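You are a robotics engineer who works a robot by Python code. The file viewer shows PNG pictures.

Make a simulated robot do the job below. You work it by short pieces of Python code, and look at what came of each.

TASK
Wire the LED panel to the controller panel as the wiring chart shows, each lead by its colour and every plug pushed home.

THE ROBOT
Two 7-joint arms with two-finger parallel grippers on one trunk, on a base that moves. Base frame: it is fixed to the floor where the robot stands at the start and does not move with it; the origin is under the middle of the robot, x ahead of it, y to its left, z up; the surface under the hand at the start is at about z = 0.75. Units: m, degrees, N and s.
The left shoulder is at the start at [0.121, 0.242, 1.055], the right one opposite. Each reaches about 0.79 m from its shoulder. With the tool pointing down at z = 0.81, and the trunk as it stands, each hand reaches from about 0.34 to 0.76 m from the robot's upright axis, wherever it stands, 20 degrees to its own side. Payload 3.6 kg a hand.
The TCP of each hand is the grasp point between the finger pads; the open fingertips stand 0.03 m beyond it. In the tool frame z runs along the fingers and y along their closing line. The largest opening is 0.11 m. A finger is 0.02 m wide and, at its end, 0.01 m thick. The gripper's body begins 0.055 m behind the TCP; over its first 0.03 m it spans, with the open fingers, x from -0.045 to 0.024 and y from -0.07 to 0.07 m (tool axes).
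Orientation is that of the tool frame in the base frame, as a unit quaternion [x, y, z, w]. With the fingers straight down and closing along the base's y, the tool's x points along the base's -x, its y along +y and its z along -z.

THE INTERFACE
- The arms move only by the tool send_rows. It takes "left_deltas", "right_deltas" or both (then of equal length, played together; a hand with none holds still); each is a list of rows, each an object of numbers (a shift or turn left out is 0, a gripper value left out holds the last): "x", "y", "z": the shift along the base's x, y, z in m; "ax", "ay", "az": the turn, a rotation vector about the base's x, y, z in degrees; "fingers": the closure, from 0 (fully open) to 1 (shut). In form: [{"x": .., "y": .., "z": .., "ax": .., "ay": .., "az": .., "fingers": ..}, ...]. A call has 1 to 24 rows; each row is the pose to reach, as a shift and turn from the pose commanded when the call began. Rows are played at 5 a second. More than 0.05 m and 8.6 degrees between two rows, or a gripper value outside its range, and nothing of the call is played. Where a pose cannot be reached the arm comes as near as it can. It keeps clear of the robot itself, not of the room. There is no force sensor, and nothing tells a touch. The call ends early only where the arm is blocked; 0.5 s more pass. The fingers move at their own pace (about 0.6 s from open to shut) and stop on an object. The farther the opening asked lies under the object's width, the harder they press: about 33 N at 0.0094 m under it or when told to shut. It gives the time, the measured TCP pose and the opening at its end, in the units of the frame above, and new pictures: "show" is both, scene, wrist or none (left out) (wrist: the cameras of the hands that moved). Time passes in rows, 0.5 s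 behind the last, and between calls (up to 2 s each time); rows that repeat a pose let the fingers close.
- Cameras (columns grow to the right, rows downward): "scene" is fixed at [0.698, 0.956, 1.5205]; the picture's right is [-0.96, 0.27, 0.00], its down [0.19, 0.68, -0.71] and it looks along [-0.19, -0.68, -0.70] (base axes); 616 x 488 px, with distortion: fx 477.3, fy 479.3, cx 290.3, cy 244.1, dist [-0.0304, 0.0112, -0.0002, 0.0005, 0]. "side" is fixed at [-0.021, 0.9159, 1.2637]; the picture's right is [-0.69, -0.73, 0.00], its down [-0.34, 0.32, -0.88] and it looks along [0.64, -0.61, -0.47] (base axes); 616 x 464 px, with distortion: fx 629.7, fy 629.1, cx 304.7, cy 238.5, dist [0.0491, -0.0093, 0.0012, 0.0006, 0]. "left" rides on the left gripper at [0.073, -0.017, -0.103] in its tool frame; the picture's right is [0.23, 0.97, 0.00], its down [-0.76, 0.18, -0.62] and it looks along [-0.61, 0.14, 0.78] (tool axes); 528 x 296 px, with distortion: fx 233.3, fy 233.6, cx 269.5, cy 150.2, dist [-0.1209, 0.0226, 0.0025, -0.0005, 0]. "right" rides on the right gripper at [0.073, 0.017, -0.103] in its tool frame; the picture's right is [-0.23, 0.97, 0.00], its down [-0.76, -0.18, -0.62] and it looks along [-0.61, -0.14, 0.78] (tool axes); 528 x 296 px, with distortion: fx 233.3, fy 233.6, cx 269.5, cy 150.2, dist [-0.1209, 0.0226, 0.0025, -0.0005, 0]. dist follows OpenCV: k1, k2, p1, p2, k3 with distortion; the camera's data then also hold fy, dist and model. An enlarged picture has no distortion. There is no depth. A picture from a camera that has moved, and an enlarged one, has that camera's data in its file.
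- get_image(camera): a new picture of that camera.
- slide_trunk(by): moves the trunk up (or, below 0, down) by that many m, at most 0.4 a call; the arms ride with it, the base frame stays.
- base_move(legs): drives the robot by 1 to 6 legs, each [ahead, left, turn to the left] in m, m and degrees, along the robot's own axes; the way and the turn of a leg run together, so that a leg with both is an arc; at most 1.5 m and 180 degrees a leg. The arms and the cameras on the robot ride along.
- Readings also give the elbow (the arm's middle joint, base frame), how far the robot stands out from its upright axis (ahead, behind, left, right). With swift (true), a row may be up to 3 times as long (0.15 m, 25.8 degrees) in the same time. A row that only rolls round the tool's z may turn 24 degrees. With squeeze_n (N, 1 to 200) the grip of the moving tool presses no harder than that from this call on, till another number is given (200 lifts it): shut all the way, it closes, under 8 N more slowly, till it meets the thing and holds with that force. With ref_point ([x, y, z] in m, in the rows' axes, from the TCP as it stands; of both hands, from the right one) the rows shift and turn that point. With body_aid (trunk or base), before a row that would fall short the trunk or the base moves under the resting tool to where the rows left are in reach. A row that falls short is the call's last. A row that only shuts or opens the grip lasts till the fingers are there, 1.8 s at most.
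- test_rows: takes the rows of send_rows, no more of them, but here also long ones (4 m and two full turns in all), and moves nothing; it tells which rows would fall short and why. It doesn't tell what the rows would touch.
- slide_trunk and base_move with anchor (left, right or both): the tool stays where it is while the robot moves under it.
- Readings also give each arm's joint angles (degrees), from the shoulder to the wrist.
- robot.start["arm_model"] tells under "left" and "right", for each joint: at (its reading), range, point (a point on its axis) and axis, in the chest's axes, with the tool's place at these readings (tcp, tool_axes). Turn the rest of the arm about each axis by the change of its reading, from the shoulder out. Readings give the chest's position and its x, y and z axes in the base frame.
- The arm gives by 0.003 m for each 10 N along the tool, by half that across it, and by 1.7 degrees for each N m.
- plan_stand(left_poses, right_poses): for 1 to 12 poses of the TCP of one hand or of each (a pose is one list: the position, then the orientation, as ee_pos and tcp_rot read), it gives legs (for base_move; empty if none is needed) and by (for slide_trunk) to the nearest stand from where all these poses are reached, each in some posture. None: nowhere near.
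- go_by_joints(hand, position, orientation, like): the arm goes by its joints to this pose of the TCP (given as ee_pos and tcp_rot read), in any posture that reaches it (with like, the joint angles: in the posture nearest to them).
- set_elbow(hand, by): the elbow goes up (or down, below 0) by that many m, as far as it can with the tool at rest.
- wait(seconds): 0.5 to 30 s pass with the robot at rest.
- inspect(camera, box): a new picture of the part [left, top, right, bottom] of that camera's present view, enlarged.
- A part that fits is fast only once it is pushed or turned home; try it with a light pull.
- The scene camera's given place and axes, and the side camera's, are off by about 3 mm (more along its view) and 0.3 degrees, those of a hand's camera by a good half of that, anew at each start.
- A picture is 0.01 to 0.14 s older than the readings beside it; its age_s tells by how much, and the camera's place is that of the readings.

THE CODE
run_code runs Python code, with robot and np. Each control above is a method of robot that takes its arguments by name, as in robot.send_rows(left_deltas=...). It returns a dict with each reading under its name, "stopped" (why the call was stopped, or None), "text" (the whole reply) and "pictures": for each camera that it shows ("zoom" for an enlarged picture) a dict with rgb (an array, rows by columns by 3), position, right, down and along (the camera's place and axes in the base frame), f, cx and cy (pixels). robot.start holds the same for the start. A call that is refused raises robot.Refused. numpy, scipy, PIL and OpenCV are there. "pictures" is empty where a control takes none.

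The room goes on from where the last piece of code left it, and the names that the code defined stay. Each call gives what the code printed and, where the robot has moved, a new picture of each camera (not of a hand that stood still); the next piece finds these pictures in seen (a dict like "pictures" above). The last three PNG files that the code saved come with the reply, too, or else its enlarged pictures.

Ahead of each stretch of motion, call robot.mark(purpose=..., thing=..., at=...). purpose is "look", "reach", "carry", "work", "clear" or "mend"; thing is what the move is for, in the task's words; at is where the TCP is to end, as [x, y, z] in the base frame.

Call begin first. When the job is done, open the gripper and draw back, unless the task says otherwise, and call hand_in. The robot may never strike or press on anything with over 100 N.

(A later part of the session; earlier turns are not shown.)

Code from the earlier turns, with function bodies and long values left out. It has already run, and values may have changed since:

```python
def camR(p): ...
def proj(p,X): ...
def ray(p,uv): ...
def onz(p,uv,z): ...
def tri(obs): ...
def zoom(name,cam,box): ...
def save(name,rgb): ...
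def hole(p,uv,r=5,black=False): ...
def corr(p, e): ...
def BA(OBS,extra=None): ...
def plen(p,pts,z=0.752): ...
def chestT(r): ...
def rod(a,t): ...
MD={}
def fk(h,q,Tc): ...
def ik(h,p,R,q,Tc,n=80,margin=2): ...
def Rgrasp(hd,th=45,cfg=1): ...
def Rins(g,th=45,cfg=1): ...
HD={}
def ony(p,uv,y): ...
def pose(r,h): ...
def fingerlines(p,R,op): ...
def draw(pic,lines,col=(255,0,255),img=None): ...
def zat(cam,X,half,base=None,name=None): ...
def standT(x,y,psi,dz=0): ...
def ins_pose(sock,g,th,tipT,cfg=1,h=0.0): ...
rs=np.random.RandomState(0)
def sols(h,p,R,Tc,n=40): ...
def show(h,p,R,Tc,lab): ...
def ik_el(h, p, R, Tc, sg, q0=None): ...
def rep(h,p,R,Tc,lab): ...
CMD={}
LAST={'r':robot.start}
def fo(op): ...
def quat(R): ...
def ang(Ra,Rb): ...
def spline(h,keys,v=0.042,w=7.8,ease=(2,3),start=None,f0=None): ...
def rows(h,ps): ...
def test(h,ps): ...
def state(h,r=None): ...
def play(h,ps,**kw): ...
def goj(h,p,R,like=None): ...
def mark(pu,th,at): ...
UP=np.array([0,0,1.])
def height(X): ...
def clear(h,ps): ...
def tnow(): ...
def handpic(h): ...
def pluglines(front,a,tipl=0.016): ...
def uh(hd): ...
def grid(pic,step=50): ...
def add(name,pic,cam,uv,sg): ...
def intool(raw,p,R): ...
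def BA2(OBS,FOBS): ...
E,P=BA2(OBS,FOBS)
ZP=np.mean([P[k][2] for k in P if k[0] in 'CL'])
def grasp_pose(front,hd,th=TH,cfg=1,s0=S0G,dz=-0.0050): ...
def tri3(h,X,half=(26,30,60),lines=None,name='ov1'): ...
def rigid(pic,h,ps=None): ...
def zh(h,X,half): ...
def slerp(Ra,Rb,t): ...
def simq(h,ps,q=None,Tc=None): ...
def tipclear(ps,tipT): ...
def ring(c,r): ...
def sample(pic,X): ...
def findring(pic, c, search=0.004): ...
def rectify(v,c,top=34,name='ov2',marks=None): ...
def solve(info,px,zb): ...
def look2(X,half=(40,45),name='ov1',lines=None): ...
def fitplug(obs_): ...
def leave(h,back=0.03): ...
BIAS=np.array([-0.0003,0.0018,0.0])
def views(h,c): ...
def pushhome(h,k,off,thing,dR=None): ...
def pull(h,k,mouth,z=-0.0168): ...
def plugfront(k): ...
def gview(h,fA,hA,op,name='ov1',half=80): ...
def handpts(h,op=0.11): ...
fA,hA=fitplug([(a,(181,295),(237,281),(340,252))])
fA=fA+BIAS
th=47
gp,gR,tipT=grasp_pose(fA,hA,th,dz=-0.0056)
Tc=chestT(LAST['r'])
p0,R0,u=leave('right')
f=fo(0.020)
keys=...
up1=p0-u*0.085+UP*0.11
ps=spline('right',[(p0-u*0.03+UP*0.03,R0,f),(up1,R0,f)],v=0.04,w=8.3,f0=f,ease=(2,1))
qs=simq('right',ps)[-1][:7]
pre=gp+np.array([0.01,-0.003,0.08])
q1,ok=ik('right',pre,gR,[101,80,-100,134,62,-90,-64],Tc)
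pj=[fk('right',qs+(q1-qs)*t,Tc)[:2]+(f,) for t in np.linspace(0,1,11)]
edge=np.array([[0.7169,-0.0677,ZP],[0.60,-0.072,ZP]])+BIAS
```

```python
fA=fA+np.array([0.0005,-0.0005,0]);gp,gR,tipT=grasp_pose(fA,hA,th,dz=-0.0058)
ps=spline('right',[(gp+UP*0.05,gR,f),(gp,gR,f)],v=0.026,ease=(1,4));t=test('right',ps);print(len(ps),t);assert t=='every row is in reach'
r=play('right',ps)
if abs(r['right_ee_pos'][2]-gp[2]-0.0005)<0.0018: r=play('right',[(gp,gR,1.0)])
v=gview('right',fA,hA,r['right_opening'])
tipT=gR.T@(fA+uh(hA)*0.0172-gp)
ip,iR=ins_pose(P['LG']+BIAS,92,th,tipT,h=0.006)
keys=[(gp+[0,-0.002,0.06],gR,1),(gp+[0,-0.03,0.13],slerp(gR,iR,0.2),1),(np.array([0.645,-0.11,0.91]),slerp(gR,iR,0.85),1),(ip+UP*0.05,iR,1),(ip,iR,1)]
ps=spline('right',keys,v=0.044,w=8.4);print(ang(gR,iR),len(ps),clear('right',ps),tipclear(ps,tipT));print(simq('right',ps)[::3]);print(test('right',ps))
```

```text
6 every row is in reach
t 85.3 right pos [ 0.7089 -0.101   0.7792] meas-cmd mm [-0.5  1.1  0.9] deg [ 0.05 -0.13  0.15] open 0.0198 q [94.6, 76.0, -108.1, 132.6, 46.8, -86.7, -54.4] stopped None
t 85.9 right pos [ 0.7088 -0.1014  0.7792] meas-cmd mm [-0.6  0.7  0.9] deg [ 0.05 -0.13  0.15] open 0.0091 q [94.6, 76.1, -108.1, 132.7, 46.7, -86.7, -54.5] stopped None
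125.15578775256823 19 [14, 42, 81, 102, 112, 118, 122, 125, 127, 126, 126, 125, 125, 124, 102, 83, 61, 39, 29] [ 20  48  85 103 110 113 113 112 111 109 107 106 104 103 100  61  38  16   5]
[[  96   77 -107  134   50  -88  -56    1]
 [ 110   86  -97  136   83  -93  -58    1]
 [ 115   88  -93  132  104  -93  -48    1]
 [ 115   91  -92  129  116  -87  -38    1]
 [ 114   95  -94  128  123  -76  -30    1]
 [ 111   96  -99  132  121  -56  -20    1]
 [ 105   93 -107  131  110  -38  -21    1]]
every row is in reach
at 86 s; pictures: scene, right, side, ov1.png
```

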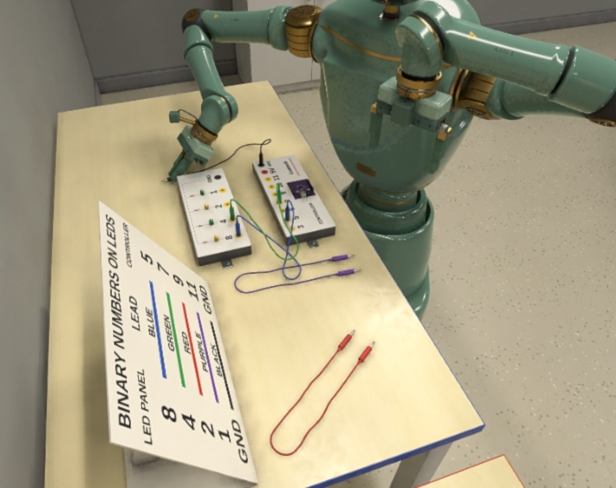

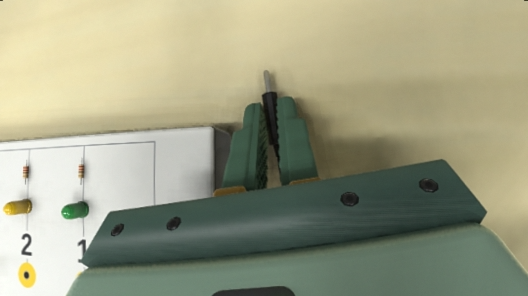

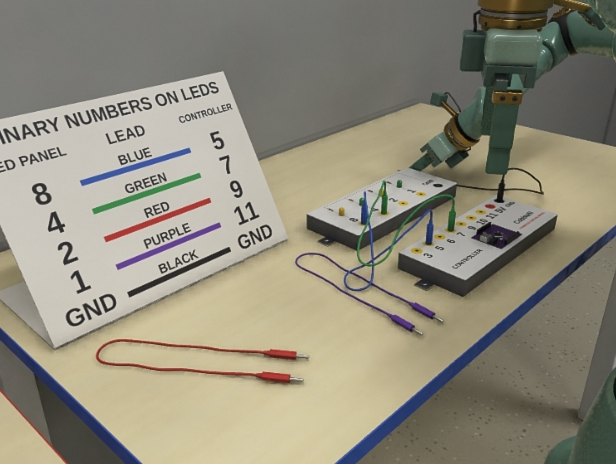

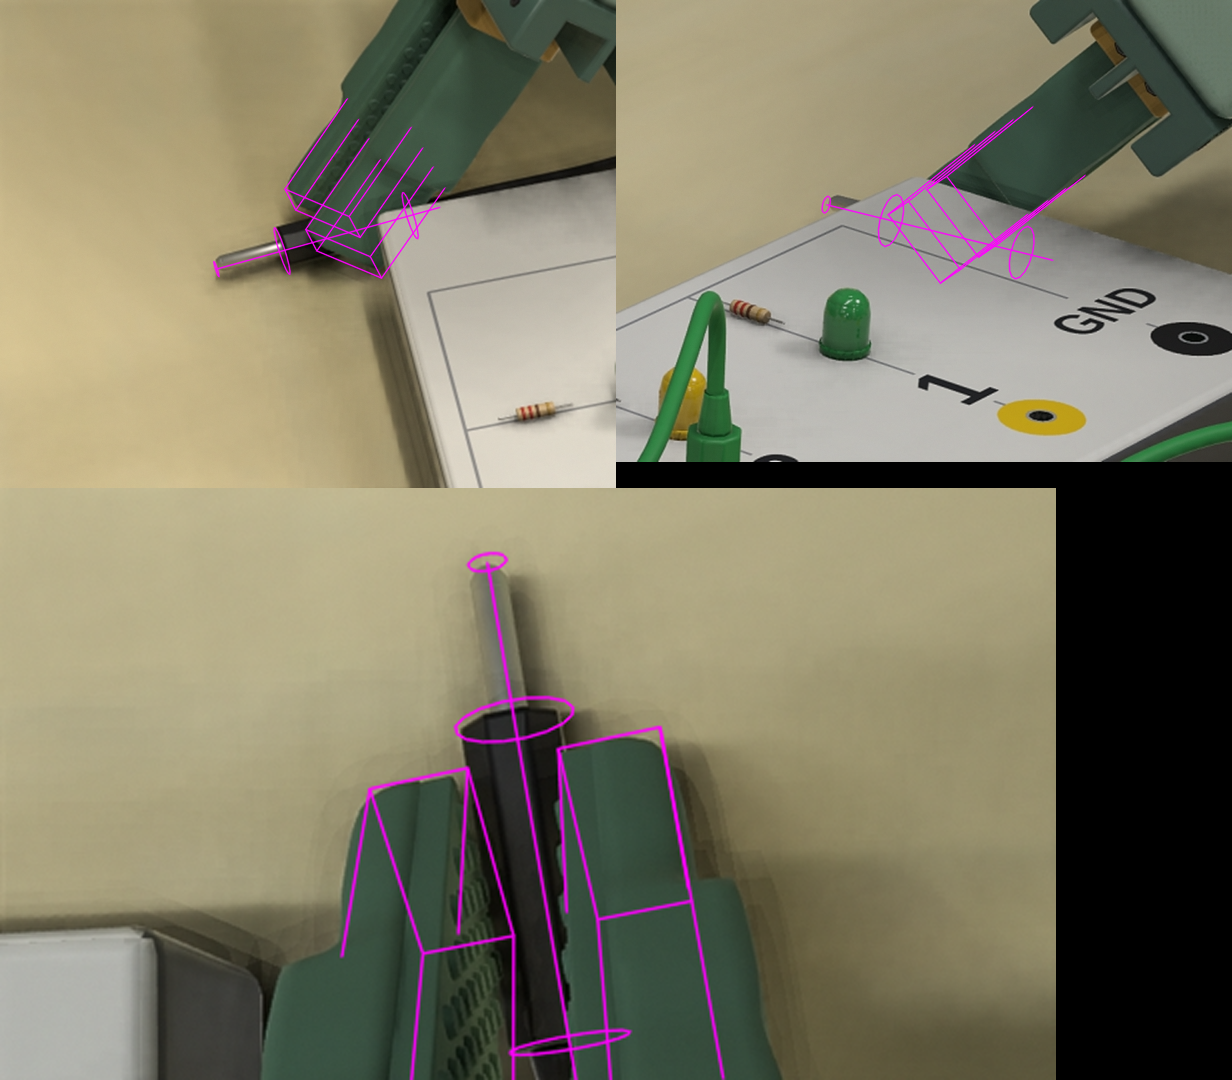

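```python
keys=[(gp+[0,-0.002,0.06],gR,1),(gp+[0,-0.05,0.125],slerp(gR,iR,0.2),1),(np.array([0.645,-0.17,0.90]),slerp(gR,iR,0.85),1),(ip+UP*0.05,iR,1),(ip,iR,1)]
ps=spline('right',keys,v=0.044,w=8.4);t=test('right',ps);print(len(ps),clear('right',ps),t);assert t=='every row is in reach'
mark('carry','black lead, plug to LED GND socket',ip)
r=play('right',ps)
v=views('right',P['LG']);info=rectify(v,P['LG'])
a,b=look2(np.array([0.55,-0.08,0.8]),(80,100),'ov1')
```

```text
20 [13, 40, 77, 97, 106, 112, 115, 117, 119, 119, 118, 117, 117, 116, 116, 115, 77, 58, 39, 29] every row is in reach
t 90.3 right pos [ 0.6163 -0.0597  0.8393] meas-cmd mm [-0.7 -1.8 -0.5] deg [ 0.11 -0.17  0.22] open 0.0091 q [96.4, 92.8, -98.7, 131.7, 110.3, -36.9, -22.1] stopped None
scene ring seen at [-0.13  0.69  0.  ] r 9.04 lat [-1.    0.08  0.  ] elev 37
side ring seen at [-0.61  0.78  0.  ] r 9.06 lat [-0.83 -0.56  0.  ] elev 23
right ring seen at [0.89 0.81 0.  ] r 8.94 lat [ 1.   -0.07  0.  ] elev 27
at 90 s; pictures: scene, right, side, ov2.png, ov1.png
```

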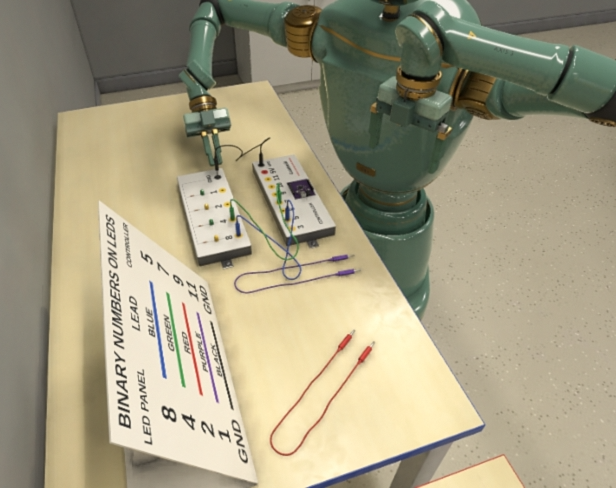

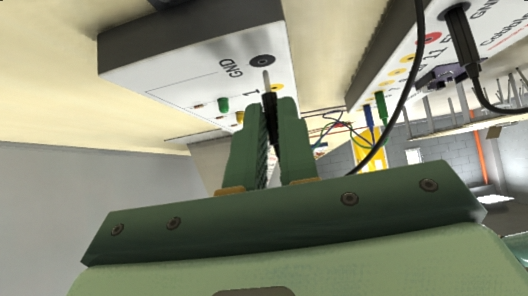

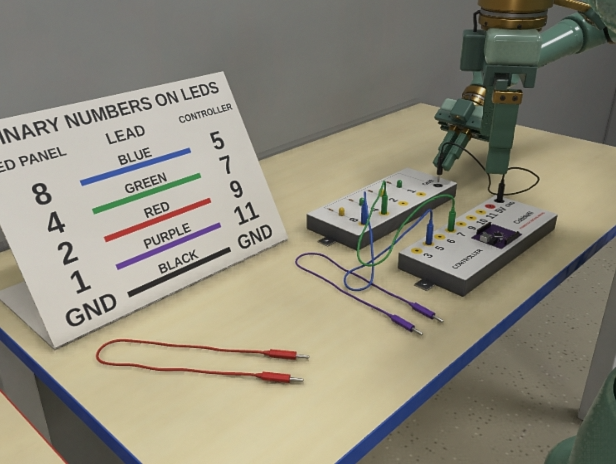

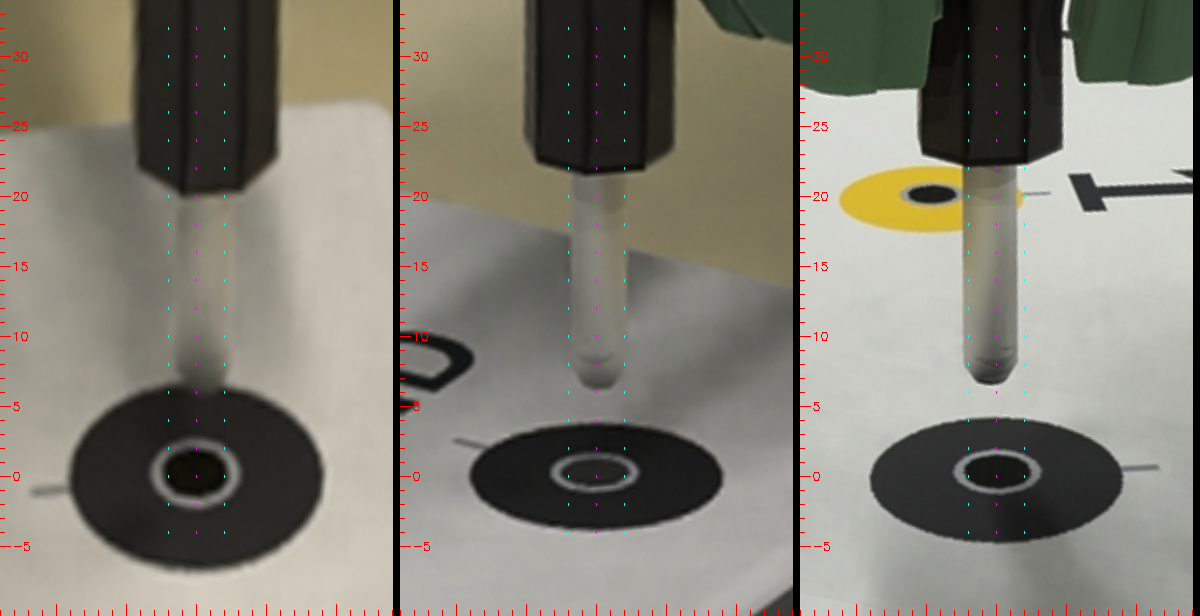

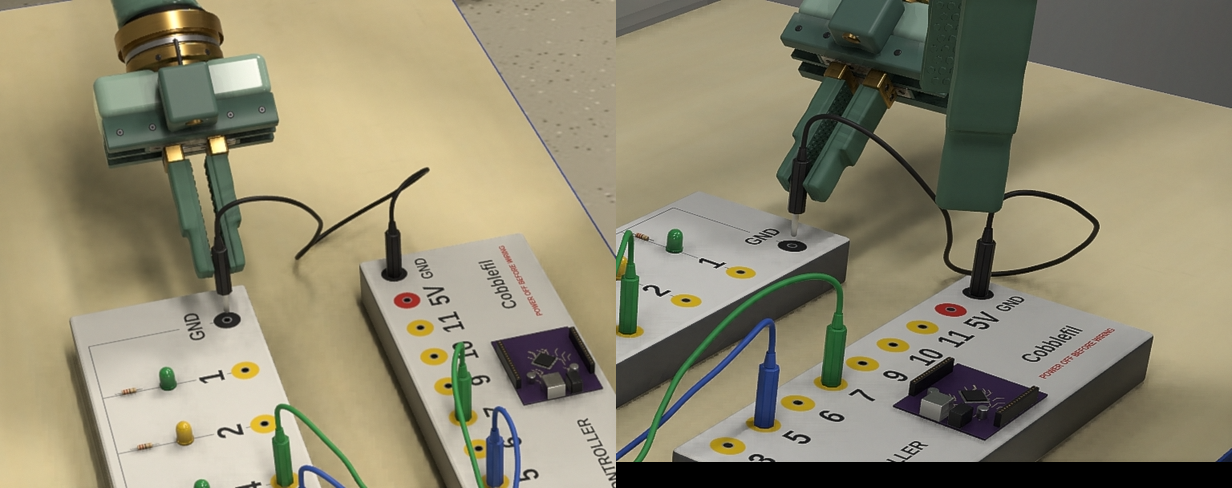

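```python
off=solve(info,[203,599,989.5],[5.8,6.2,6.6])
mouth=pushhome('right','LG',off,'black lead, plug into LED GND socket')
if LAST['r']['right_ee_pos'][2]-CMD['right'][0][2]<0.0055: pull('right','LG',mouth,z=-0.0165)
a,b=look2(np.array([0.5,0.3,0.77]),(85,120),'ov3')
```

```text
tip-hole mm [-0.4577  0.3661  6.8587] resid (sigmas) [-0.087   0.2503 -0.2542  0.0012 -0.1909 -0.2514]
t 92.2 right pos [ 0.6178 -0.0595  0.8151] meas-cmd mm [ 0.4 -1.2  3.1] deg [ 0.44 -0.   -0.15] open 0.0091 q [93.0, 91.0, -101.1, 129.5, 107.4, -31.3, -25.6] stopped None
scene ring seen at [-0.14  0.68  0.  ] r 9.05 lat [-1.    0.08  0.  ] elev 37
side ring seen at [-0.61  0.78  0.  ] r 9.07 lat [-0.83 -0.56  0.  ] elev 23
right ring seen at [-3.21 -1.94  0.  ] r 9.14 lat [ 1.   -0.04  0.  ] elev 18
t 92.9 right pos [ 0.618  -0.0592  0.8153] meas-cmd mm [ 0.6 -0.9 -1.2] deg [ 0.    0.13 -0.27] open 0.0091 q [93.1, 90.9, -100.8, 129.6, 107.1, -32.2, -24.4] stopped None
scene ring seen at [-0.14  0.68  0.  ] r 9.05 lat [-1.    0.08  0.  ] elev 37
side ring seen at [-0.61  0.77  0.  ] r 9.07 lat [-0.83 -0.56  0.  ] elev 23
right ring seen at [0.84 1.84 0.  ] r 9.05 lat [ 1.   -0.07  0.  ] elev 19
at 93 s; pictures: scene, right, side, ov1.png, ov2.png, ov3.png
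```

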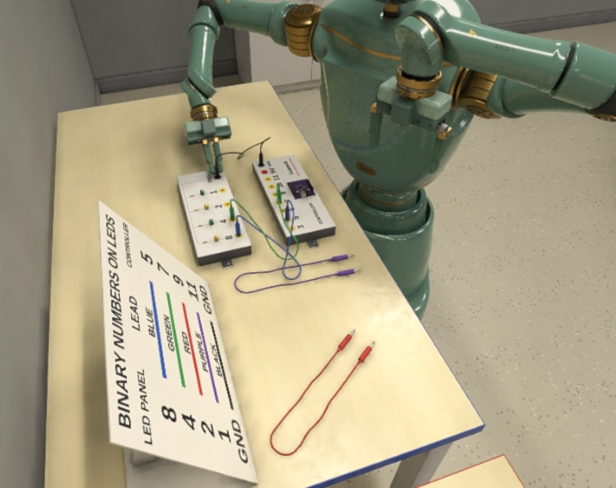

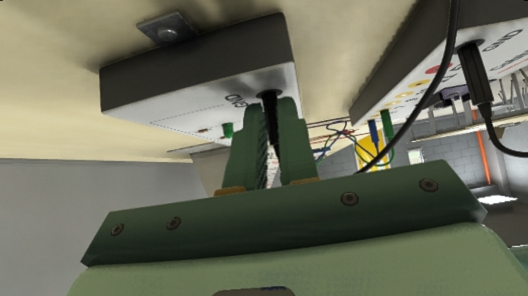

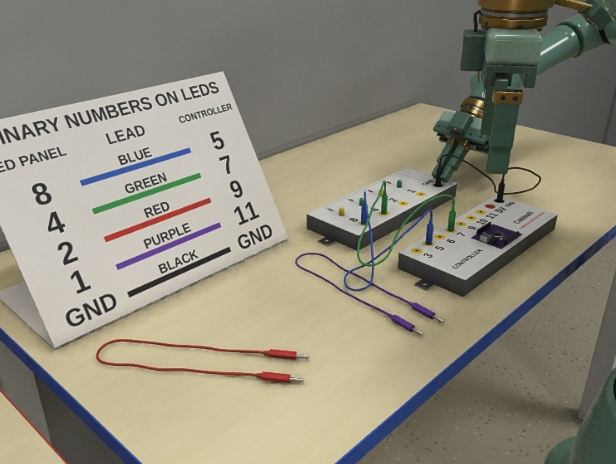

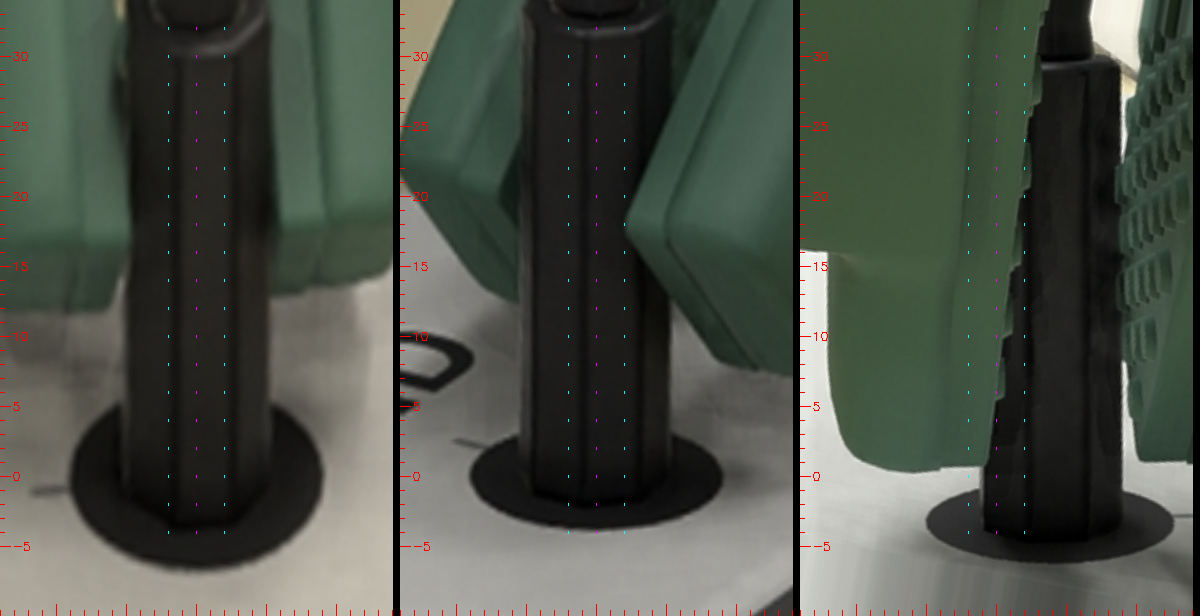

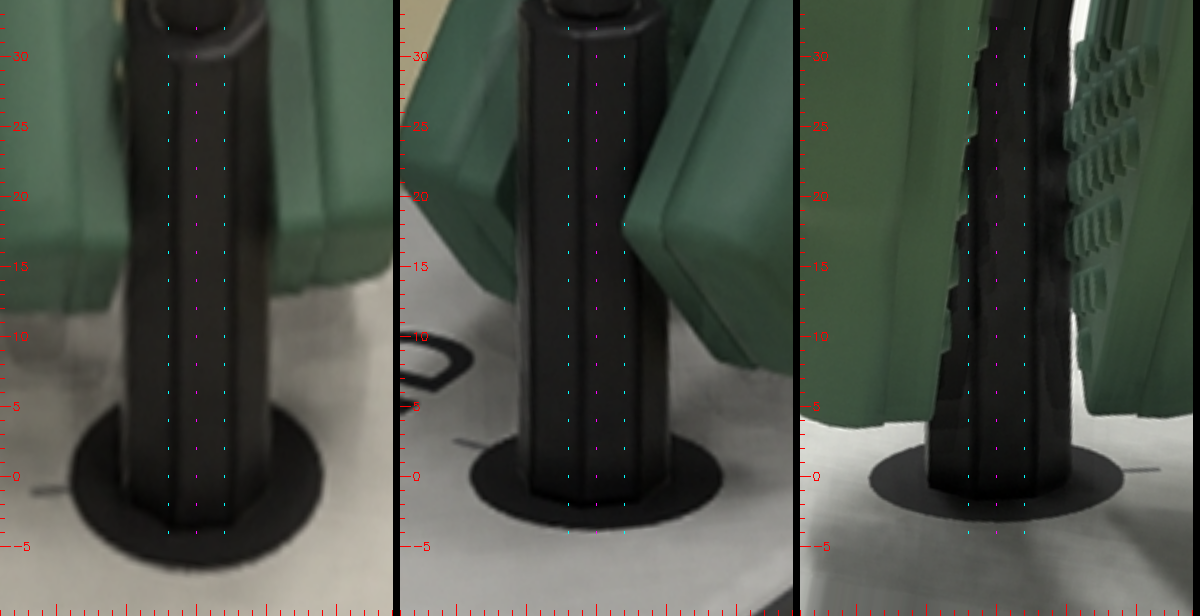

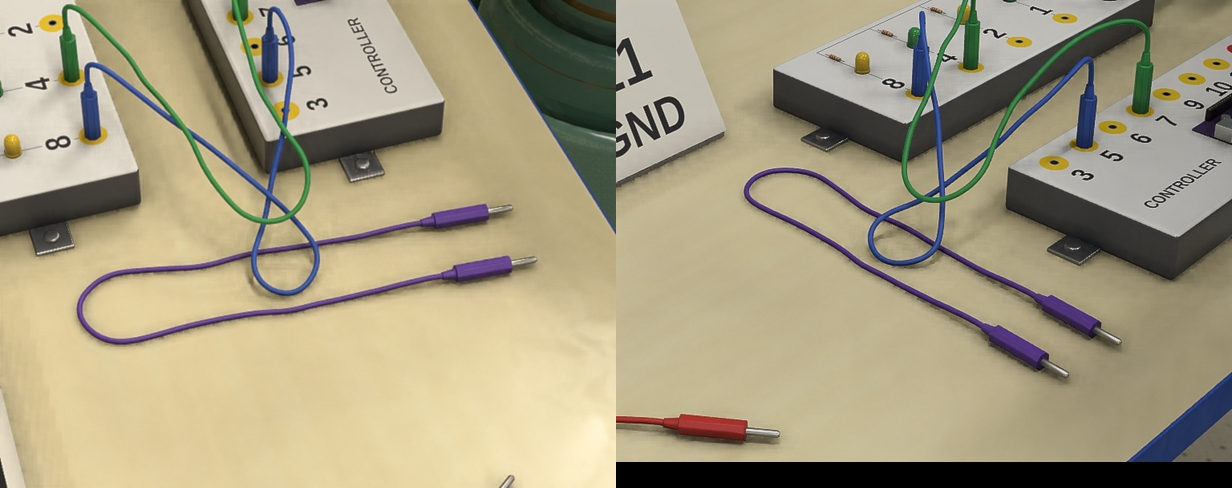

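```python
def rep1(h,p,R,Tc,lab):
    s=sols(h,p,R,Tc,40)
    for sg in (1,-1):
        t=s[(s[:,5]*sg>0)&(s[:,2]<-50)&(s[:,2]>-140)&(s[:,0]>30)] if len(s) else s
        if len(t): t=t[np.argsort(t[:,2])][[0,len(t)//2,-1]]
        print(lab,sg,[list(map(int,np.round(x))) for x in t])
for st in [(0.02,0.19,-15)]:
    TL=standT(*st);print(st,fk('left',MD['left']['q0'],TL)[2][1])
    for k in ['redB','redA','purA','purB']:
        p,R,tT=grasp_pose(plugfront(k),HD[k],47);rep1('left',p,R,TL,k)
    p,R,_=grasp_pose(np.array([0.47,0.45,0]),120,47);rep1('left',p,R,TL,'red dragged')
    for k,g in [('L2',10),('C9',0),('L1',0),('C11',0)]:
        p,R=ins_pose(P[k],g,47,tT);rep1('left',p,R,TL,k+' g%d'%g)
```

```text
(0.02, 0.19, -15) [0.1988 0.3922 1.0558]
redB 1 [[109, 91, -118, 96, -93, 110, -165, 30, 69, 104], [69, 91, -78, 96, -92, 110, -165, 30, 69, 105], [45, 91, -55, 96, -92, 109, -165, 30, 69, 105]]
redB -1 [[127, 91, -136, 96, 158, -111, 86, 30, 69, 104], [111, 91, -120, 96, 158, -110, 86, 30, 69, 104], [68, 91, -78, 96, 158, -110, 85, 30, 69, 105]]
redA 1 [[127, 82, -139, 94, -84, 103, -160, 34, 67, 106], [93, 85, -101, 94, -91, 108, -160, 33, 68, 104], [68, 84, -74, 94, -94, 111, -160, 33, 68, 103]]
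redA -1 [[112, 84, -122, 94, 159, -106, 87, 34, 67, 105], [64, 84, -69, 94, 158, -112, 93, 33, 68, 102], [64, 84, -69, 94, 158, -112, 93, 33, 68, 102]]
purA 1 [[121, 39, -138, 111, -68, 80, -147, 49, 50, 110], [70, 49, -71, 111, -119, 129, -150, 44, 55, 93], [61, 46, -58, 111, -132, 142, -157, 42, 55, 90]]
purA -1 [[77, 50, -79, 111, 151, -121, 116, 45, 56, 95], [74, 50, -75, 111, 152, -125, 119, 44, 56, 94], [74, 50, -75, 111, 152, -125, 119, 44, 56, 94]]
purB 1 [[99, 57, -107, 113, -96, 105, -149, 45, 58, 102], [66, 56, -66, 113, -122, 132, -157, 41, 59, 94], [64, 56, -64, 113, -124, 135, -159, 41, 59, 93]]
purB -1 [[122, 48, -137, 113, 154, -86, 79, 47, 55, 109], [95, 58, -102, 113, 150, -108, 100, 44, 58, 101], [55, 52, -52, 113, 162, -147, 133, 40, 58, 90]]
red dragged 1 [[119, 45, -133, 111, -122, 118, 155, 48, 53, 109], [101, 53, -110, 111, -147, 143, 140, 46, 56, 103], [93, 54, -99, 111, -162, 157, 128, 45, 57, 100]]
red dragged -1 [[104, 52, -114, 111, 144, -139, 69, 46, 56, 104], [98, 53, -105, 111, 149, -149, 77, 46, 56, 102], [91, 54, -97, 111, 156, -160, 87, 45, 57, 100]]
L2 g10 1 [[131, -8, -135, 98, -134, 83, -67, 46, 25, 116], [114, 4, -115, 98, -162, 110, -89, 50, 31, 108], [60, -1, -56, 98, 108, 149, -170, 41, 31, 84]]
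L2 g10 -1 [[134, -12, -138, 98, 95, -78, 160, 44, 24, 118], [91, 9, -90, 98, 82, -137, 159, 49, 33, 97], [58, -2, -54, 98, 45, -148, 128, 40, 30, 84]]
C9 g0 1 [[143, -21, -132, 118, -131, 79, -47, 39, 20, 121], [121, -5, -119, 118, -159, 113, -74, 48, 26, 112], [39, -8, -58, 118, 75, 161, 162, 31, 29, 78]]
C9 g0 -1 [[93, 4, -98, 118, 104, -159, -170, 49, 31, 98], [40, -8, -58, 118, 39, -162, 126, 31, 29, 78], [34, -11, -55, 118, 21, -149, 108, 28, 28, 77]]
L1 g0 1 [[131, -14, -136, 92, -132, 74, -71, 44, 23, 116], [87, 4, -85, 92, 159, 126, -129, 48, 31, 95], [65, -3, -61, 92, 126, 133, -159, 42, 29, 86]]
L1 g0 -1 [[110, 0, -111, 92, 81, -105, 148, 49, 29, 106], [78, 2, -76, 92, 61, -131, 134, 46, 30, 92], [60, -6, -55, 92, 36, -132, 112, 40, 28, 84]]
C11 g0 1 [[130, -20, -124, 103, -138, 95, -66, 42, 20, 116], [117, -13, -115, 103, -158, 114, -82, 46, 23, 110], [88, -5, -93, 103, 142, 156, -136, 47, 26, 96]]
C11 g0 -1 [[44, -16, -60, 103, 31, -152, 122, 32, 25, 80], [36, -21, -54, 103, 11, -139, 103, 27, 23, 80], [36, -21, -54, 103, 11, -139, 103, 27, 23, 80]]
at 93 s; pictures: none, as the robot has not moved
```

```python
def ikq3(h,p,R,q,Tc,q3):
    m=MD[h];old=m['rng'].copy();m['rng']=old.copy();m['rng'][2]=[q3-2.001,q3+2.001];m['rng'][4]=[-400,400];m['rng'][6]=[-400,400]
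    q=np.array(q,float);q[2]=q3
    try: return ik(h,p,R,q,Tc,40)
    finally: m['rng']=old
poses=[]
for k in ['redB','purA']:
    p,R,tT=grasp_pose(plugfront(k),HD[k],47);poses.append((k,p,R,[100,70,-105,100,155,-110,90]))
p,R,_=grasp_pose(np.array([0.47,0.45,0]),120,47);poses.append(('red2',p,R,[104,52,-114,111,144,-139,69]))
for k,g in [('L2',5),('C9',0),('L1',0),('C11',-10)]:
    p,R=ins_pose(P[k],g,47,tT);poses.append((k,p,R,[110,5,-111,100,90,-105,150]))
for st in [(0.02,0.10,-15),(0.02,0.05,-10),(0.0,0.12,-30),(0.04,0.02,0),(-0.02,0.08,-20),(0.03,0.08,-25)]:
    TL=standT(*st);print(st,fk('left',MD['left']['q0'],TL)[2][1])
    for k,p,R,q in poses:
        o=[]
        for q3 in(-125,-100):
            qq,ok=ikq3('left',p,R,q,TL,q3);o.append(list(map(int,np.round(qq))) if ok else None)
        w=p-R[:,2]*0.19;wc=np.linalg.inv(TL)@np.r_[w,1]
        print('   ',k,o,'wrist in chest',np.round(wc[:3],2))
```

```text
(0.02, 0.1, -15) [0.1988 0.3022 1.0558]
    redB [[115, 92, -125, 80, 163, -123, 78], [89, 92, -100, 80, 163, -122, 76]] wrist in chest [ 0.31  0.64 -0.06]
    purA [[113, 62, -125, 114, 150, -100, 86], [93, 65, -100, 114, 150, -113, 97]] wrist in chest [ 0.38  0.32 -0.04]
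    red2 [[113, 65, -125, 113, 133, -133, 54], [93, 68, -100, 113, 141, -152, 66]] wrist in chest [ 0.38  0.34 -0.04]
    L2 [[122, 18, -125, 118, 79, -101, 161], [99, 27, -100, 118, 78, -124, 155]] wrist in chest [ 0.34  0.07 -0.  ]
    C9 [[124, 6, -125, 135, 91, -116, 189], None] wrist in chest [ 0.22  0.05 -0.04]
    L1 [[123, 10, -125, 111, 79, -94, 156], [99, 19, -100, 111, 75, -119, 149]] wrist in chest [0.35 0.03 0.  ]
    C11 [[127, 0, -125, 128, 83, -103, 175], [94, 14, -100, 128, 87, -143, 170]] wrist in chest [ 0.24  0.02 -0.03]
(0.02, 0.05, -10) [0.1805 0.267  1.0558]
    redB [[111, 82, -125, 66, 168, -126, 70], [91, 83, -100, 66, 167, -131, 75]] wrist in chest [ 0.35  0.66 -0.05]
    purA [[113, 60, -125, 110, 152, -106, 83], [93, 64, -100, 110, 153, -120, 94]] wrist in chest [ 0.4   0.32 -0.03]
    red2 [[113, 63, -125, 109, 129, -132, 45], [94, 66, -100, 109, 136, -151, 57]] wrist in chest [ 0.4   0.35 -0.03]
    L2 [[122, 21, -125, 120, 74, -98, 157], [99, 29, -100, 120, 73, -119, 148]] wrist in chest [ 0.33  0.09 -0.  ]
    C9 [[122, 12, -125, 139, 85, -118, 184], [91, 24, -100, 139, 95, -157, 184]] wrist in chest [ 0.22  0.07 -0.04]
    L1 [[122, 12, -125, 113, 74, -92, 153], [99, 22, -100, 113, 71, -115, 143]] wrist in chest [ 0.34  0.04 -0.  ]
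    C11 [[125, 4, -125, 133, 77, -104, 172], [93, 18, -100, 133, 80, -139, 163]] wrist in chest [ 0.23  0.04 -0.03]
(0.0, 0.12, -30) [0.225  0.2691 1.0558]
    redB [None, [72, 107, -100, 78, 168, -110, 58]] wrist in chest [ 0.16  0.71 -0.1 ]
    purA [[113, 86, -125, 120, 147, -106, 89], [89, 87, -100, 120, 147, -108, 91]] wrist in chest [ 0.32  0.42 -0.06]
    red2 [[114, 90, -125, 119, 131, -140, 56], [89, 90, -100, 119, 131, -140, 56]] wrist in chest [ 0.31  0.44 -0.06]
    L2 [[120, 40, -125, 127, 79, -111, 166], [98, 47, -100, 127, 80, -129, 162]] wrist in chest [ 0.33  0.17 -0.  ]
    C9 [None, None] wrist in chest [ 0.23  0.12 -0.04]
    L1 [[120, 32, -125, 120, 78, -105, 161], [99, 39, -100, 120, 77, -124, 156]] wrist in chest [0.35 0.14 0.  ]
    C11 [[120, 20, -125, 137, 87, -119, 184], [93, 30, -100, 137, 95, -153, 184]] wrist in chest [ 0.25  0.09 -0.03]
(0.04, 0.02, 0) [0.1603 0.2616 1.0558]
    redB [[108, 66, -125, 59, 172, -128, 68], [93, 69, -100, 59, 168, -138, 78]] wrist in chest [ 0.44  0.6  -0.02]
    purA [[113, 48, -125, 105, 154, -107, 79], [94, 53, -100, 105, 155, -125, 95]] wrist in chest [ 0.43  0.27 -0.02]
    red2 [[113, 51, -125, 103, 128, -129, 39], [95, 55, -100, 104, 137, -154, 55]] wrist in chest [ 0.43  0.29 -0.02]
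    L2 [[123, 11, -125, 117, 72, -91, 153], [98, 21, -100, 117, 70, -115, 142]] wrist in chest [ 0.32  0.04 -0.01]
    C9 [[124, 4, -125, 138, 80, -110, 179], [90, 18, -100, 138, 86, -149, 171]] wrist in chest [ 0.21  0.05 -0.04]
    L1 [[124, 3, -125, 111, 72, -85, 149], [99, 13, -100, 111, 68, -111, 138]] wrist in chest [ 0.32 -0.   -0.01]
    C11 [[129, -5, -125, 131, 73, -96, 169], [92, 11, -100, 131, 75, -134, 154]] wrist in chest [ 0.21  0.01 -0.04]
(-0.02, 0.08, -20) [0.1757 0.2659 1.0558]
    redB [[112, 91, -125, 65, 168, -128, 71], [86, 91, -100, 65, 169, -127, 70]] wrist in chest [ 0.28  0.71 -0.07]
    purA [[113, 71, -125, 109, 152, -108, 83], [93, 73, -100, 109, 153, -118, 92]] wrist in chest [ 0.39  0.39 -0.04]
    red2 [[114, 73, -125, 107, 129, -134, 45], [93, 75, -100, 107, 134, -146, 53]] wrist in chest [ 0.38  0.41 -0.04]
    L2 [[120, 32, -125, 119, 73, -99, 155], [99, 39, -100, 119, 72, -117, 147]] wrist in chest [0.36 0.14 0.  ]
    C9 [[119, 24, -125, 139, 84, -121, 182], [93, 34, -100, 139, 91, -150, 180]] wrist in chest [ 0.25  0.11 -0.03]
    L1 [[121, 24, -125, 113, 73, -94, 151], [100, 32, -100, 113, 71, -113, 143]] wrist in chest [0.37 0.1  0.01]
    C11 [[122, 17, -125, 132, 77, -108, 170], [95, 28, -100, 132, 79, -135, 162]] wrist in chest [ 0.26  0.08 -0.02]
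(0.03, 0.08, -25) [0.2412 0.2481 1.0558]
    redB [[127, 113, -125, 76, 163, -144, 87], [75, 105, -100, 77, 166, -115, 59]] wrist in chest [ 0.18  0.71 -0.1 ]
    purA [[112, 87, -125, 123, 145, -108, 89], [88, 87, -100, 123, 146, -110, 91]] wrist in chest [ 0.31  0.41 -0.06]
    red2 [[113, 90, -125, 121, 128, -140, 54], [88, 90, -100, 121, 129, -141, 54]] wrist in chest [ 0.3   0.43 -0.06]
    L2 [[119, 38, -125, 133, 79, -115, 170], [96, 45, -100, 133, 81, -133, 165]] wrist in chest [ 0.3   0.16 -0.01]
    C9 [None, None] wrist in chest [ 0.19  0.12 -0.05]
    L1 [[120, 29, -125, 126, 78, -108, 166], [98, 37, -100, 126, 79, -129, 160]] wrist in chest [ 0.32  0.12 -0.01]
    C11 [[120, 15, -125, 142, 89, -124, 191], None] wrist in chest [ 0.21  0.09 -0.04]
at 93 s; pictures: none, as the robot has not moved
```

```python
def both(h,p,R,Tc,q3s=(-125,-100)):
    out={}
    s=sols(h,p,R,Tc,14)
    for sg in(1,-1):
        t=s[(s[:,2]<-30)&(s[:,0]>0)] if len(s) else s
        if not len(t): out[sg]=None;continue
        o=[]
        for q3 in q3s:
            res=None
            for q in t[:3,:7]:
                for trial in range(4):
                    q_=q.copy()
                    if q_[5]*sg<0 or trial: q_[4:]=[rs.uniform(-180,180),sg*90,rs.uniform(-180,180)]
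                    qq,ok=ikq3(h,p,R,q_,Tc,q3)
                    if ok and qq[5]*sg>0: qq[[4,6]]=(qq[[4,6]]+180)%360-180;res=list(map(int,np.round(qq)));break
                if res: break
            o.append(res)
        out[sg]=o
    return out
for st in [(0.02,0.12,-10)]:
    TL=standT(*st);print(st,fk('left',MD['left']['q0'],TL)[2][1])
    for k,p,R,q in poses[:3]: print(k,both('left',p,R,TL))
    for k,g in [('L2',0),('C9',0),('C9',180),('C9',-165),('L1',0),('L1',180),('C11',-20),('C11',-160)]:
        p,R=ins_pose(P[k],g,46,tT);print(k,g,both('left',p,R,TL))
```

```text
(0.02, 0.12, -10) [0.1805 0.337  1.0558]
redB {1: None, -1: None}
purA {1: [[113, 49, -125, 110, -86, 97, -154], [94, 54, -100, 110, -103, 114, -155]], -1: [[113, 49, -125, 110, 153, -97, 85], [94, 54, -100, 110, 152, -114, 100]]}
red2 {1: [[113, 52, -125, 109, -138, 129, 140], [94, 56, -100, 109, -167, 156, 118]], -1: [[113, 52, -125, 109, 136, -130, 53], [94, 56, -100, 109, 148, -157, 73]]}
L2 0 {1: [[123, 9, -125, 111, -157, 90, -81], [100, 19, -100, 111, 177, 114, -112]], -1: [[123, 9, -125, 111, 76, -90, 152], [100, 19, -100, 111, 73, -114, 144]]}
C9 0 {1: [[129, -4, -125, 127, -155, 102, -64], [94, 11, -100, 127, 152, 151, -123]], -1: [[129, -4, -125, 127, 89, -102, 180], [95, 11, -100, 127, 98, -151, -177]]}
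C9 180 {1: [[113, 4, -125, 60, -64, 113, 13], [101, 9, -100, 60, -94, 126, 16]], -1: [[113, 4, -125, 60, -170, -113, -93], [101, 9, -100, 60, 176, -126, -74]]}
C9 -165 {1: [[115, 12, -125, 70, -53, 97, 31], [102, 17, -100, 70, -81, 109, 38]], -1: [[115, 12, -125, 70, -174, -97, -90], [102, 17, -100, 70, 170, -109, -72]]}
L1 0 {1: [[124, -1, -125, 100, -149, 86, -81], [100, 9, -100, 100, -180, 113, -111]], -1: [[124, -1, -125, 100, 81, -86, 150], [100, 9, -100, 100, 74, -113, 143]]}
L1 180 {1: None, -1: None}
C11 -20 {1: [[129, -4, -125, 124, -160, 88, -72], [96, 10, -100, 124, 168, 121, -118]], -1: [[129, -4, -125, 124, 72, -88, 159], [96, 10, -100, 124, 72, -121, 145]]}
C11 -160 {1: [[114, 3, -125, 61, -48, 95, 36], [101, 8, -100, 61, -77, 105, 43]], -1: [[114, 3, -125, 61, -170, -95, -87], [101, 8, -100, 61, 170, -105, -70]]}
at 93 s; pictures: none, as the robot has not moved
```

```python
poses=poses[:3]
p,R,tT=grasp_pose(plugfront('redB'),HD['redB'],47)
for k,g in [('L2',0),('C9',-20),('L1',0),('C11',-25)]:
    p,R=ins_pose(P[k],g,46,tT);poses.append((k,p,R,[110,5,-111,100,90,-105,150]))
for st in [(0.01,0.175,-10),(-0.02,0.2,-20),(0.0,0.19,-20),(-0.03,0.22,-25)]:
    TL=standT(*st);print(st,fk('left',MD['left']['q0'],TL)[2][1])
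    for k,p,R,q in poses:
        o=[]
        for q3 in(-120,-95):
            qq,ok=ikq3('left',p,R,q,TL,q3);o.append(list(map(int,np.round(qq))) if ok else None)
        w=p-R[:,2]*0.19;wc=np.linalg.inv(TL)@np.r_[w,1]
        print('   ',k,o,'wrist in chest',np.round(wc[:3],2))
```

```text
(0.01, 0.175, -10) [0.1705 0.392  1.0558]
    redB [[110, 80, -120, 89, 161, -111, 84], [89, 81, -95, 89, 160, -115, 88]] wrist in chest [ 0.38  0.54 -0.04]
    purA [[109, 40, -120, 104, 156, -96, 89], [91, 44, -95, 104, 153, -115, 105]] wrist in chest [ 0.43  0.2  -0.02]
    red2 [[109, 43, -120, 104, 142, -132, 59], None] wrist in chest [ 0.43  0.23 -0.02]
    L2 [[119, 2, -120, 99, 79, -91, 147], [96, 10, -95, 99, 72, -116, 139]] wrist in chest [ 0.36 -0.02  0.01]
    C9 [[121, 3, -120, 125, 71, -96, 155], [90, 13, -95, 125, 69, -124, 140]] wrist in chest [ 0.25  0.01 -0.03]
    L1 [[118, -8, -120, 87, 83, -88, 143], [96, -1, -95, 87, 71, -112, 136]] wrist in chest [ 0.38 -0.08  0.01]
    C11 [[123, -5, -120, 114, 70, -85, 146], [91, 5, -95, 114, 66, -115, 131]] wrist in chest [ 0.27 -0.04 -0.02]
(-0.02, 0.2, -20) [0.1757 0.3859 1.0558]
    redB [[111, 92, -120, 90, 161, -112, 85], [85, 92, -95, 90, 161, -111, 83]] wrist in chest [ 0.32  0.59 -0.05]
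    purA [[109, 51, -120, 106, 155, -96, 89], [90, 55, -95, 106, 152, -111, 103]] wrist in chest [ 0.42  0.28 -0.02]
    red2 [[109, 55, -120, 106, 141, -133, 60], [90, 58, -95, 106, 154, -160, 81]] wrist in chest [ 0.42  0.3  -0.02]
    L2 [[117, 14, -120, 101, 79, -95, 148], [97, 20, -95, 101, 73, -116, 141]] wrist in chest [0.4  0.04 0.02]
    C9 [[118, 15, -120, 127, 71, -101, 155], [92, 23, -95, 127, 71, -124, 143]] wrist in chest [ 0.28  0.05 -0.02]
    L1 [[117, 4, -120, 89, 83, -91, 144], [97, 10, -95, 89, 73, -113, 138]] wrist in chest [ 0.42 -0.01  0.02]
    C11 [[120, 7, -120, 116, 70, -90, 146], [93, 15, -95, 116, 67, -114, 134]] wrist in chest [ 0.3   0.01 -0.01]
(0.0, 0.19, -20) [0.1957 0.3759 1.0558]
    redB [[111, 96, -120, 93, 159, -114, 85], [83, 95, -95, 93, 160, -110, 81]] wrist in chest [ 0.3   0.6  -0.06]
    purA [[109, 55, -120, 111, 152, -95, 91], [89, 58, -95, 111, 150, -109, 104]] wrist in chest [ 0.4   0.28 -0.03]
    red2 [[109, 58, -120, 111, 141, -134, 63], [89, 61, -95, 111, 153, -159, 83]] wrist in chest [ 0.4   0.3  -0.03]
    L2 [[118, 15, -120, 107, 80, -98, 153], [96, 22, -95, 107, 75, -121, 146]] wrist in chest [0.37 0.05 0.01]
    C9 [[118, 15, -120, 131, 73, -105, 160], [90, 23, -95, 131, 74, -130, 149]] wrist in chest [ 0.26  0.06 -0.02]
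    L1 [[118, 5, -120, 95, 83, -95, 149], [97, 12, -95, 95, 75, -118, 144]] wrist in chest [ 0.39 -0.    0.02]
    C11 [[120, 6, -120, 120, 72, -94, 151], [92, 15, -95, 120, 69, -120, 139]] wrist in chest [ 0.28  0.01 -0.02]
(-0.03, 0.22, -25) [0.1812 0.3881 1.0558]
    redB [[112, 98, -120, 91, 160, -113, 86], [82, 97, -95, 91, 161, -108, 81]] wrist in chest [ 0.29  0.61 -0.06]
    purA [[109, 57, -120, 107, 154, -96, 90], [90, 60, -95, 107, 152, -109, 102]] wrist in chest [ 0.42  0.3  -0.03]
    red2 [[109, 60, -120, 107, 142, -133, 62], [90, 63, -95, 107, 152, -156, 79]] wrist in chest [ 0.41  0.33 -0.03]
    L2 [[117, 19, -120, 102, 79, -96, 149], [97, 25, -95, 102, 74, -116, 143]] wrist in chest [0.41 0.07 0.02]
    C9 [[118, 20, -120, 127, 72, -102, 155], [92, 27, -95, 127, 72, -124, 145]] wrist in chest [ 0.29  0.07 -0.01]
    L1 [[116, 9, -120, 89, 83, -93, 145], [98, 15, -95, 89, 74, -113, 140]] wrist in chest [0.43 0.02 0.03]
    C11 [[119, 11, -120, 116, 71, -92, 147], [94, 19, -95, 116, 68, -115, 135]] wrist in chest [ 0.32  0.03 -0.01]
at 93 s; pictures: none, as the robot has not moved
```

```python
p0,R0,u=leave('right');f=fo(0.026)
park=np.array([0.63,-0.18,0.98])
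ps=spline('right',[(p0-u*0.03+UP*0.03,R0,f),(p0-u*0.07+UP*0.09,R0,f),(park,R0,0.0)],v=0.044,w=8.3,f0=f,ease=(2,2));t=test('right',ps);print(len(ps),[round(x[2],2) for x in ps],t);assert t=='every row is in reach'
mark('clear','black lead, plug in LED GND socket',park)
play('right',[(p0,R0,f)]+ps)
th=47;fA,hA=plugfront('redA'),HD['redA'];gp,gR,tipT=grasp_pose(fA,hA,th,dz=-0.0058)
mark('reach','red lead, first plug',gp)
r=robot.base_move(legs=[[-0.049,0.296,-50.2]]);LAST['r']=r;print(r['text'])
```

```text
7 [0.76, 0.76, 0.76, 0.6, 0.33, 0.11, 0.0] every row is in reach
t 95.2 right pos [ 0.6294 -0.1805  0.981 ] meas-cmd mm [-0.6 -0.5  1. ] deg [-0.22 -0.14  0.15] open 0.1093 q [104.9, 113.8, -77.1, 126.3, 152.7, -77.1, -27.0] stopped None
t: 98.1
left_ee_pos: [0.4438, 0.2882, 1.0534]
left_tcp_rot: [0.12, 0.993, -0.001, 0.0]
left_opening: 0.1102
left_joint angles: [147.8, 50.4, -99.6, 120.8, 163.9, -118.4, 110.1]
left_elbow: [0.3865, 0.5686, 1.1988]
right_ee_pos: [0.2736, -0.2769, 0.9811]
right_tcp_rot: [-0.337, 0.853, 0.146, 0.37]
right_opening: 0.1093
right_joint angles: [104.8, 113.8, -76.9, 126.4, 152.8, -77.2, -26.9]
right_elbow: [-0.109, -0.3426, 1.0633]
trunk travel left (down, up): [-0.172, 0.591]
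robot x, y, heading: [-0.0073, 0.1856, -13.6]
stands out: [0.467, 0.326, 0.53, 0.601]
chest position: [0.0962, 0.164, 1.0598]
chest axes: [[0.9309, -0.2285, -0.2849], [0.2384, 0.9712, -0.0001], [0.2767, -0.0678, 0.9586]]
at 98 s; pictures: scene, right, left, side
```

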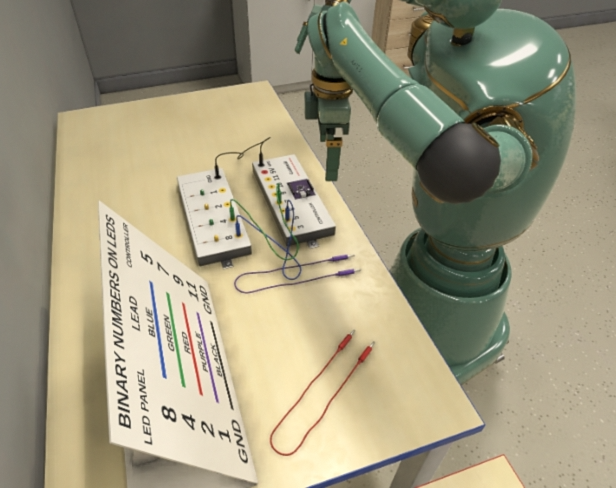

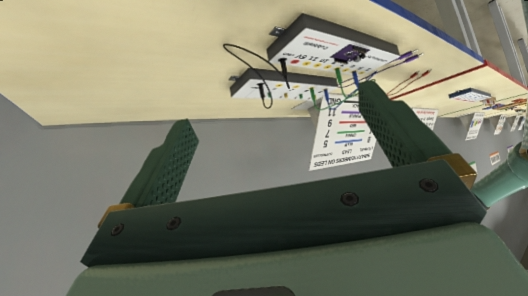

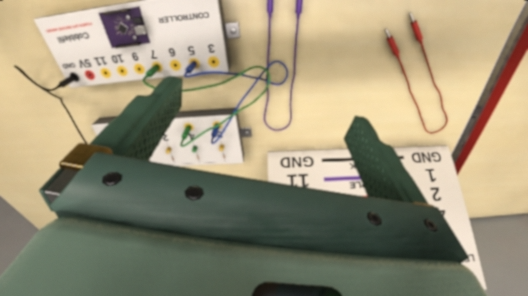

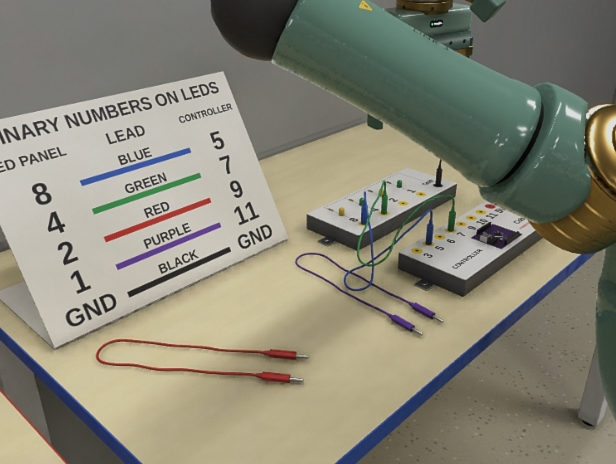

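```python
CMD['left']=pose(LAST['r'],'left');CMD['right']=pose(LAST['r'],'right')
p0,R0=CMD['left'];f=fo(0.028)
keys=[(np.array([0.47,0.44,0.99]),slerp(R0,gR,0.6),f),(gp+UP*0.10,gR,f),(gp+UP*0.035,gR,f)]
ps=spline('left',keys,v=0.044,w=8.3,ease=(2,3));print(len(ps),clear('left',ps));print(simq('left',ps+[(gp,gR,f)]));print(test('left',ps+[(gp,gR,f)]))
```

```text
12 [267, 256, 241, 225, 208, 190, 167, 135, 97, 66, 45, 34]
[[ 162   49 -119  121  162 -106   97    0]
 [ 163   53 -123  122  162 -105   97    0]
 [ 165   58 -130  121  162 -106   97    0]
 [ 166   63 -137  120  162 -106   97    0]
 [ 168   68 -143  118  162 -108   98    0]
 [ 166   73 -145  115  162 -111  100    0]
 [ 162   79 -145  111  162 -114  103    0]
 [ 157   82 -145  107  162 -115  103    0]
 [ 150   84 -145  102  162 -113   99    0]
 [ 144   82 -145   99  162 -110   94    0]
 [ 140   81 -145   96  162 -107   90    0]
 [ 138   80 -145   95  162 -105   88    0]
 [ 105   78 -114   88  162 -108   87    1]]
left hand would fall short: row 2, 3, 4, 5, 6, 7, 8, 9, 10, 11 (row 2: joint 5 at its end (1 is at the shoulder); short by 0.011 m and 3.0 degrees; another posture of the arm reaches the last pose; with body_aid the robot looks for a place from which the rows are in reach)
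at 98 s; pictures: scene, side
```

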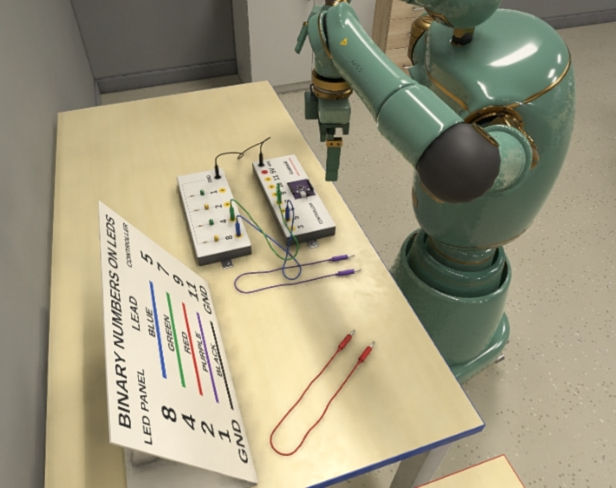

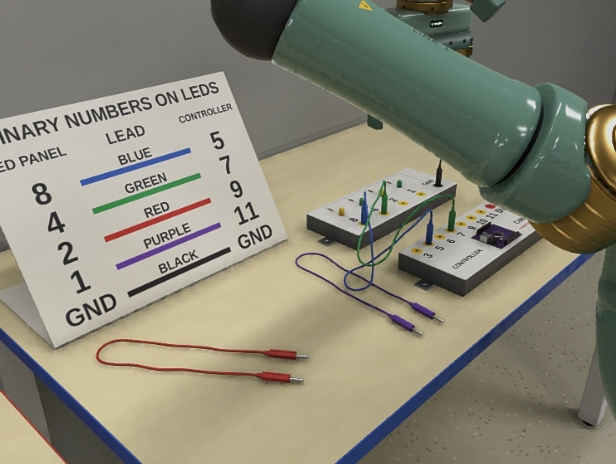

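```python
Tc=chestT(LAST['r']);qg=[100,80,-108,88,162,-108,87]
def q5(p,R,q=qg):
    o=[]
    for q3 in(-125,-100,-75):
        qq,ok=ikq3('left',p,R,q,Tc,q3);o.append(tuple(int(round(x)) for x in qq[4:]) if ok else None)
    return o
for dz in(0,0.02,0.05,0.1):
    for el in(47,60,75,90):
        print(dz,el,q5(gp+UP*dz,Rgrasp(hA,el)))
print('other branch')
for dz in(0,0.05,0.1):
    for el in(47,70): print(dz,el,q5(gp+UP*dz,Rgrasp(hA,el),[100,80,-108,88,-91,108,-160]))
print('yawed')
for dh in(-30,30): print(dh,q5(gp+UP*0.05,Rgrasp(hA+dh,47)))
```

```text
0 47 [(163, -106, 84), (161, -111, 90), (160, -117, 95)]
0 60 [(146, -98, 90), (145, -101, 93), (144, -105, 95)]
0 75 [(126, -92, 99), (126, -93, 100), (126, -95, 101)]
0 90 [(107, -90, 111), (107, -90, 111), (107, -89, 111)]
0.02 47 [(165, -110, 88), (163, -115, 94), (162, -120, 98)]
0.02 60 [(148, -102, 94), (147, -105, 96), (147, -108, 98)]
0.02 75 [(129, -97, 102), (129, -98, 103), (129, -98, 103)]
0.02 90 [(111, -96, 113), (111, -94, 112), (111, -93, 112)]
0.05 47 [(168, -116, 95), (167, -120, 100), (167, -125, 104)]
0.05 60 [(152, -109, 99), (151, -112, 101), (151, -114, 103)]
0.05 75 [(134, -105, 107), (134, -105, 107), (134, -105, 107)]
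0.05 90 [(117, -104, 116), (117, -101, 115), (117, -99, 114)]
0.1 47 [(175, -126, 106), (175, -130, 111), (176, -134, 115)]
0.1 60 [(160, -121, 110), (160, -123, 111), (160, -125, 113)]
0.1 75 [(144, -118, 116), (144, -117, 115), (144, -117, 115)]
0.1 90 [(130, -117, 123), (129, -114, 121), (128, -112, 120)]
other branch
0 47 [(-84, 106, -163), (-92, 111, -163), (-98, 117, -163)]
0 70 [(-103, 94, -140), (-106, 96, -141), (-107, 97, -141)]
0.05 47 [(-89, 116, -162), (-95, 120, -162), (-100, 125, -163)]
0.05 70 [(-107, 106, -143), (-108, 107, -143), (-109, 107, -143)]
0.1 47 [(-94, 126, -163), (-99, 130, -164), (-104, 134, -165)]
0.1 70 [(-110, 118, -147), (-111, 119, -147), (-111, 119, -147)]
yawed
-30 [(168, -130, 84), (170, -141, 95), (176, -153, 108)]
30 [(160, -98, 108), (161, -96, 106), (161, -95, 104)]
at 98 s; pictures: none, as the robot has not moved
```

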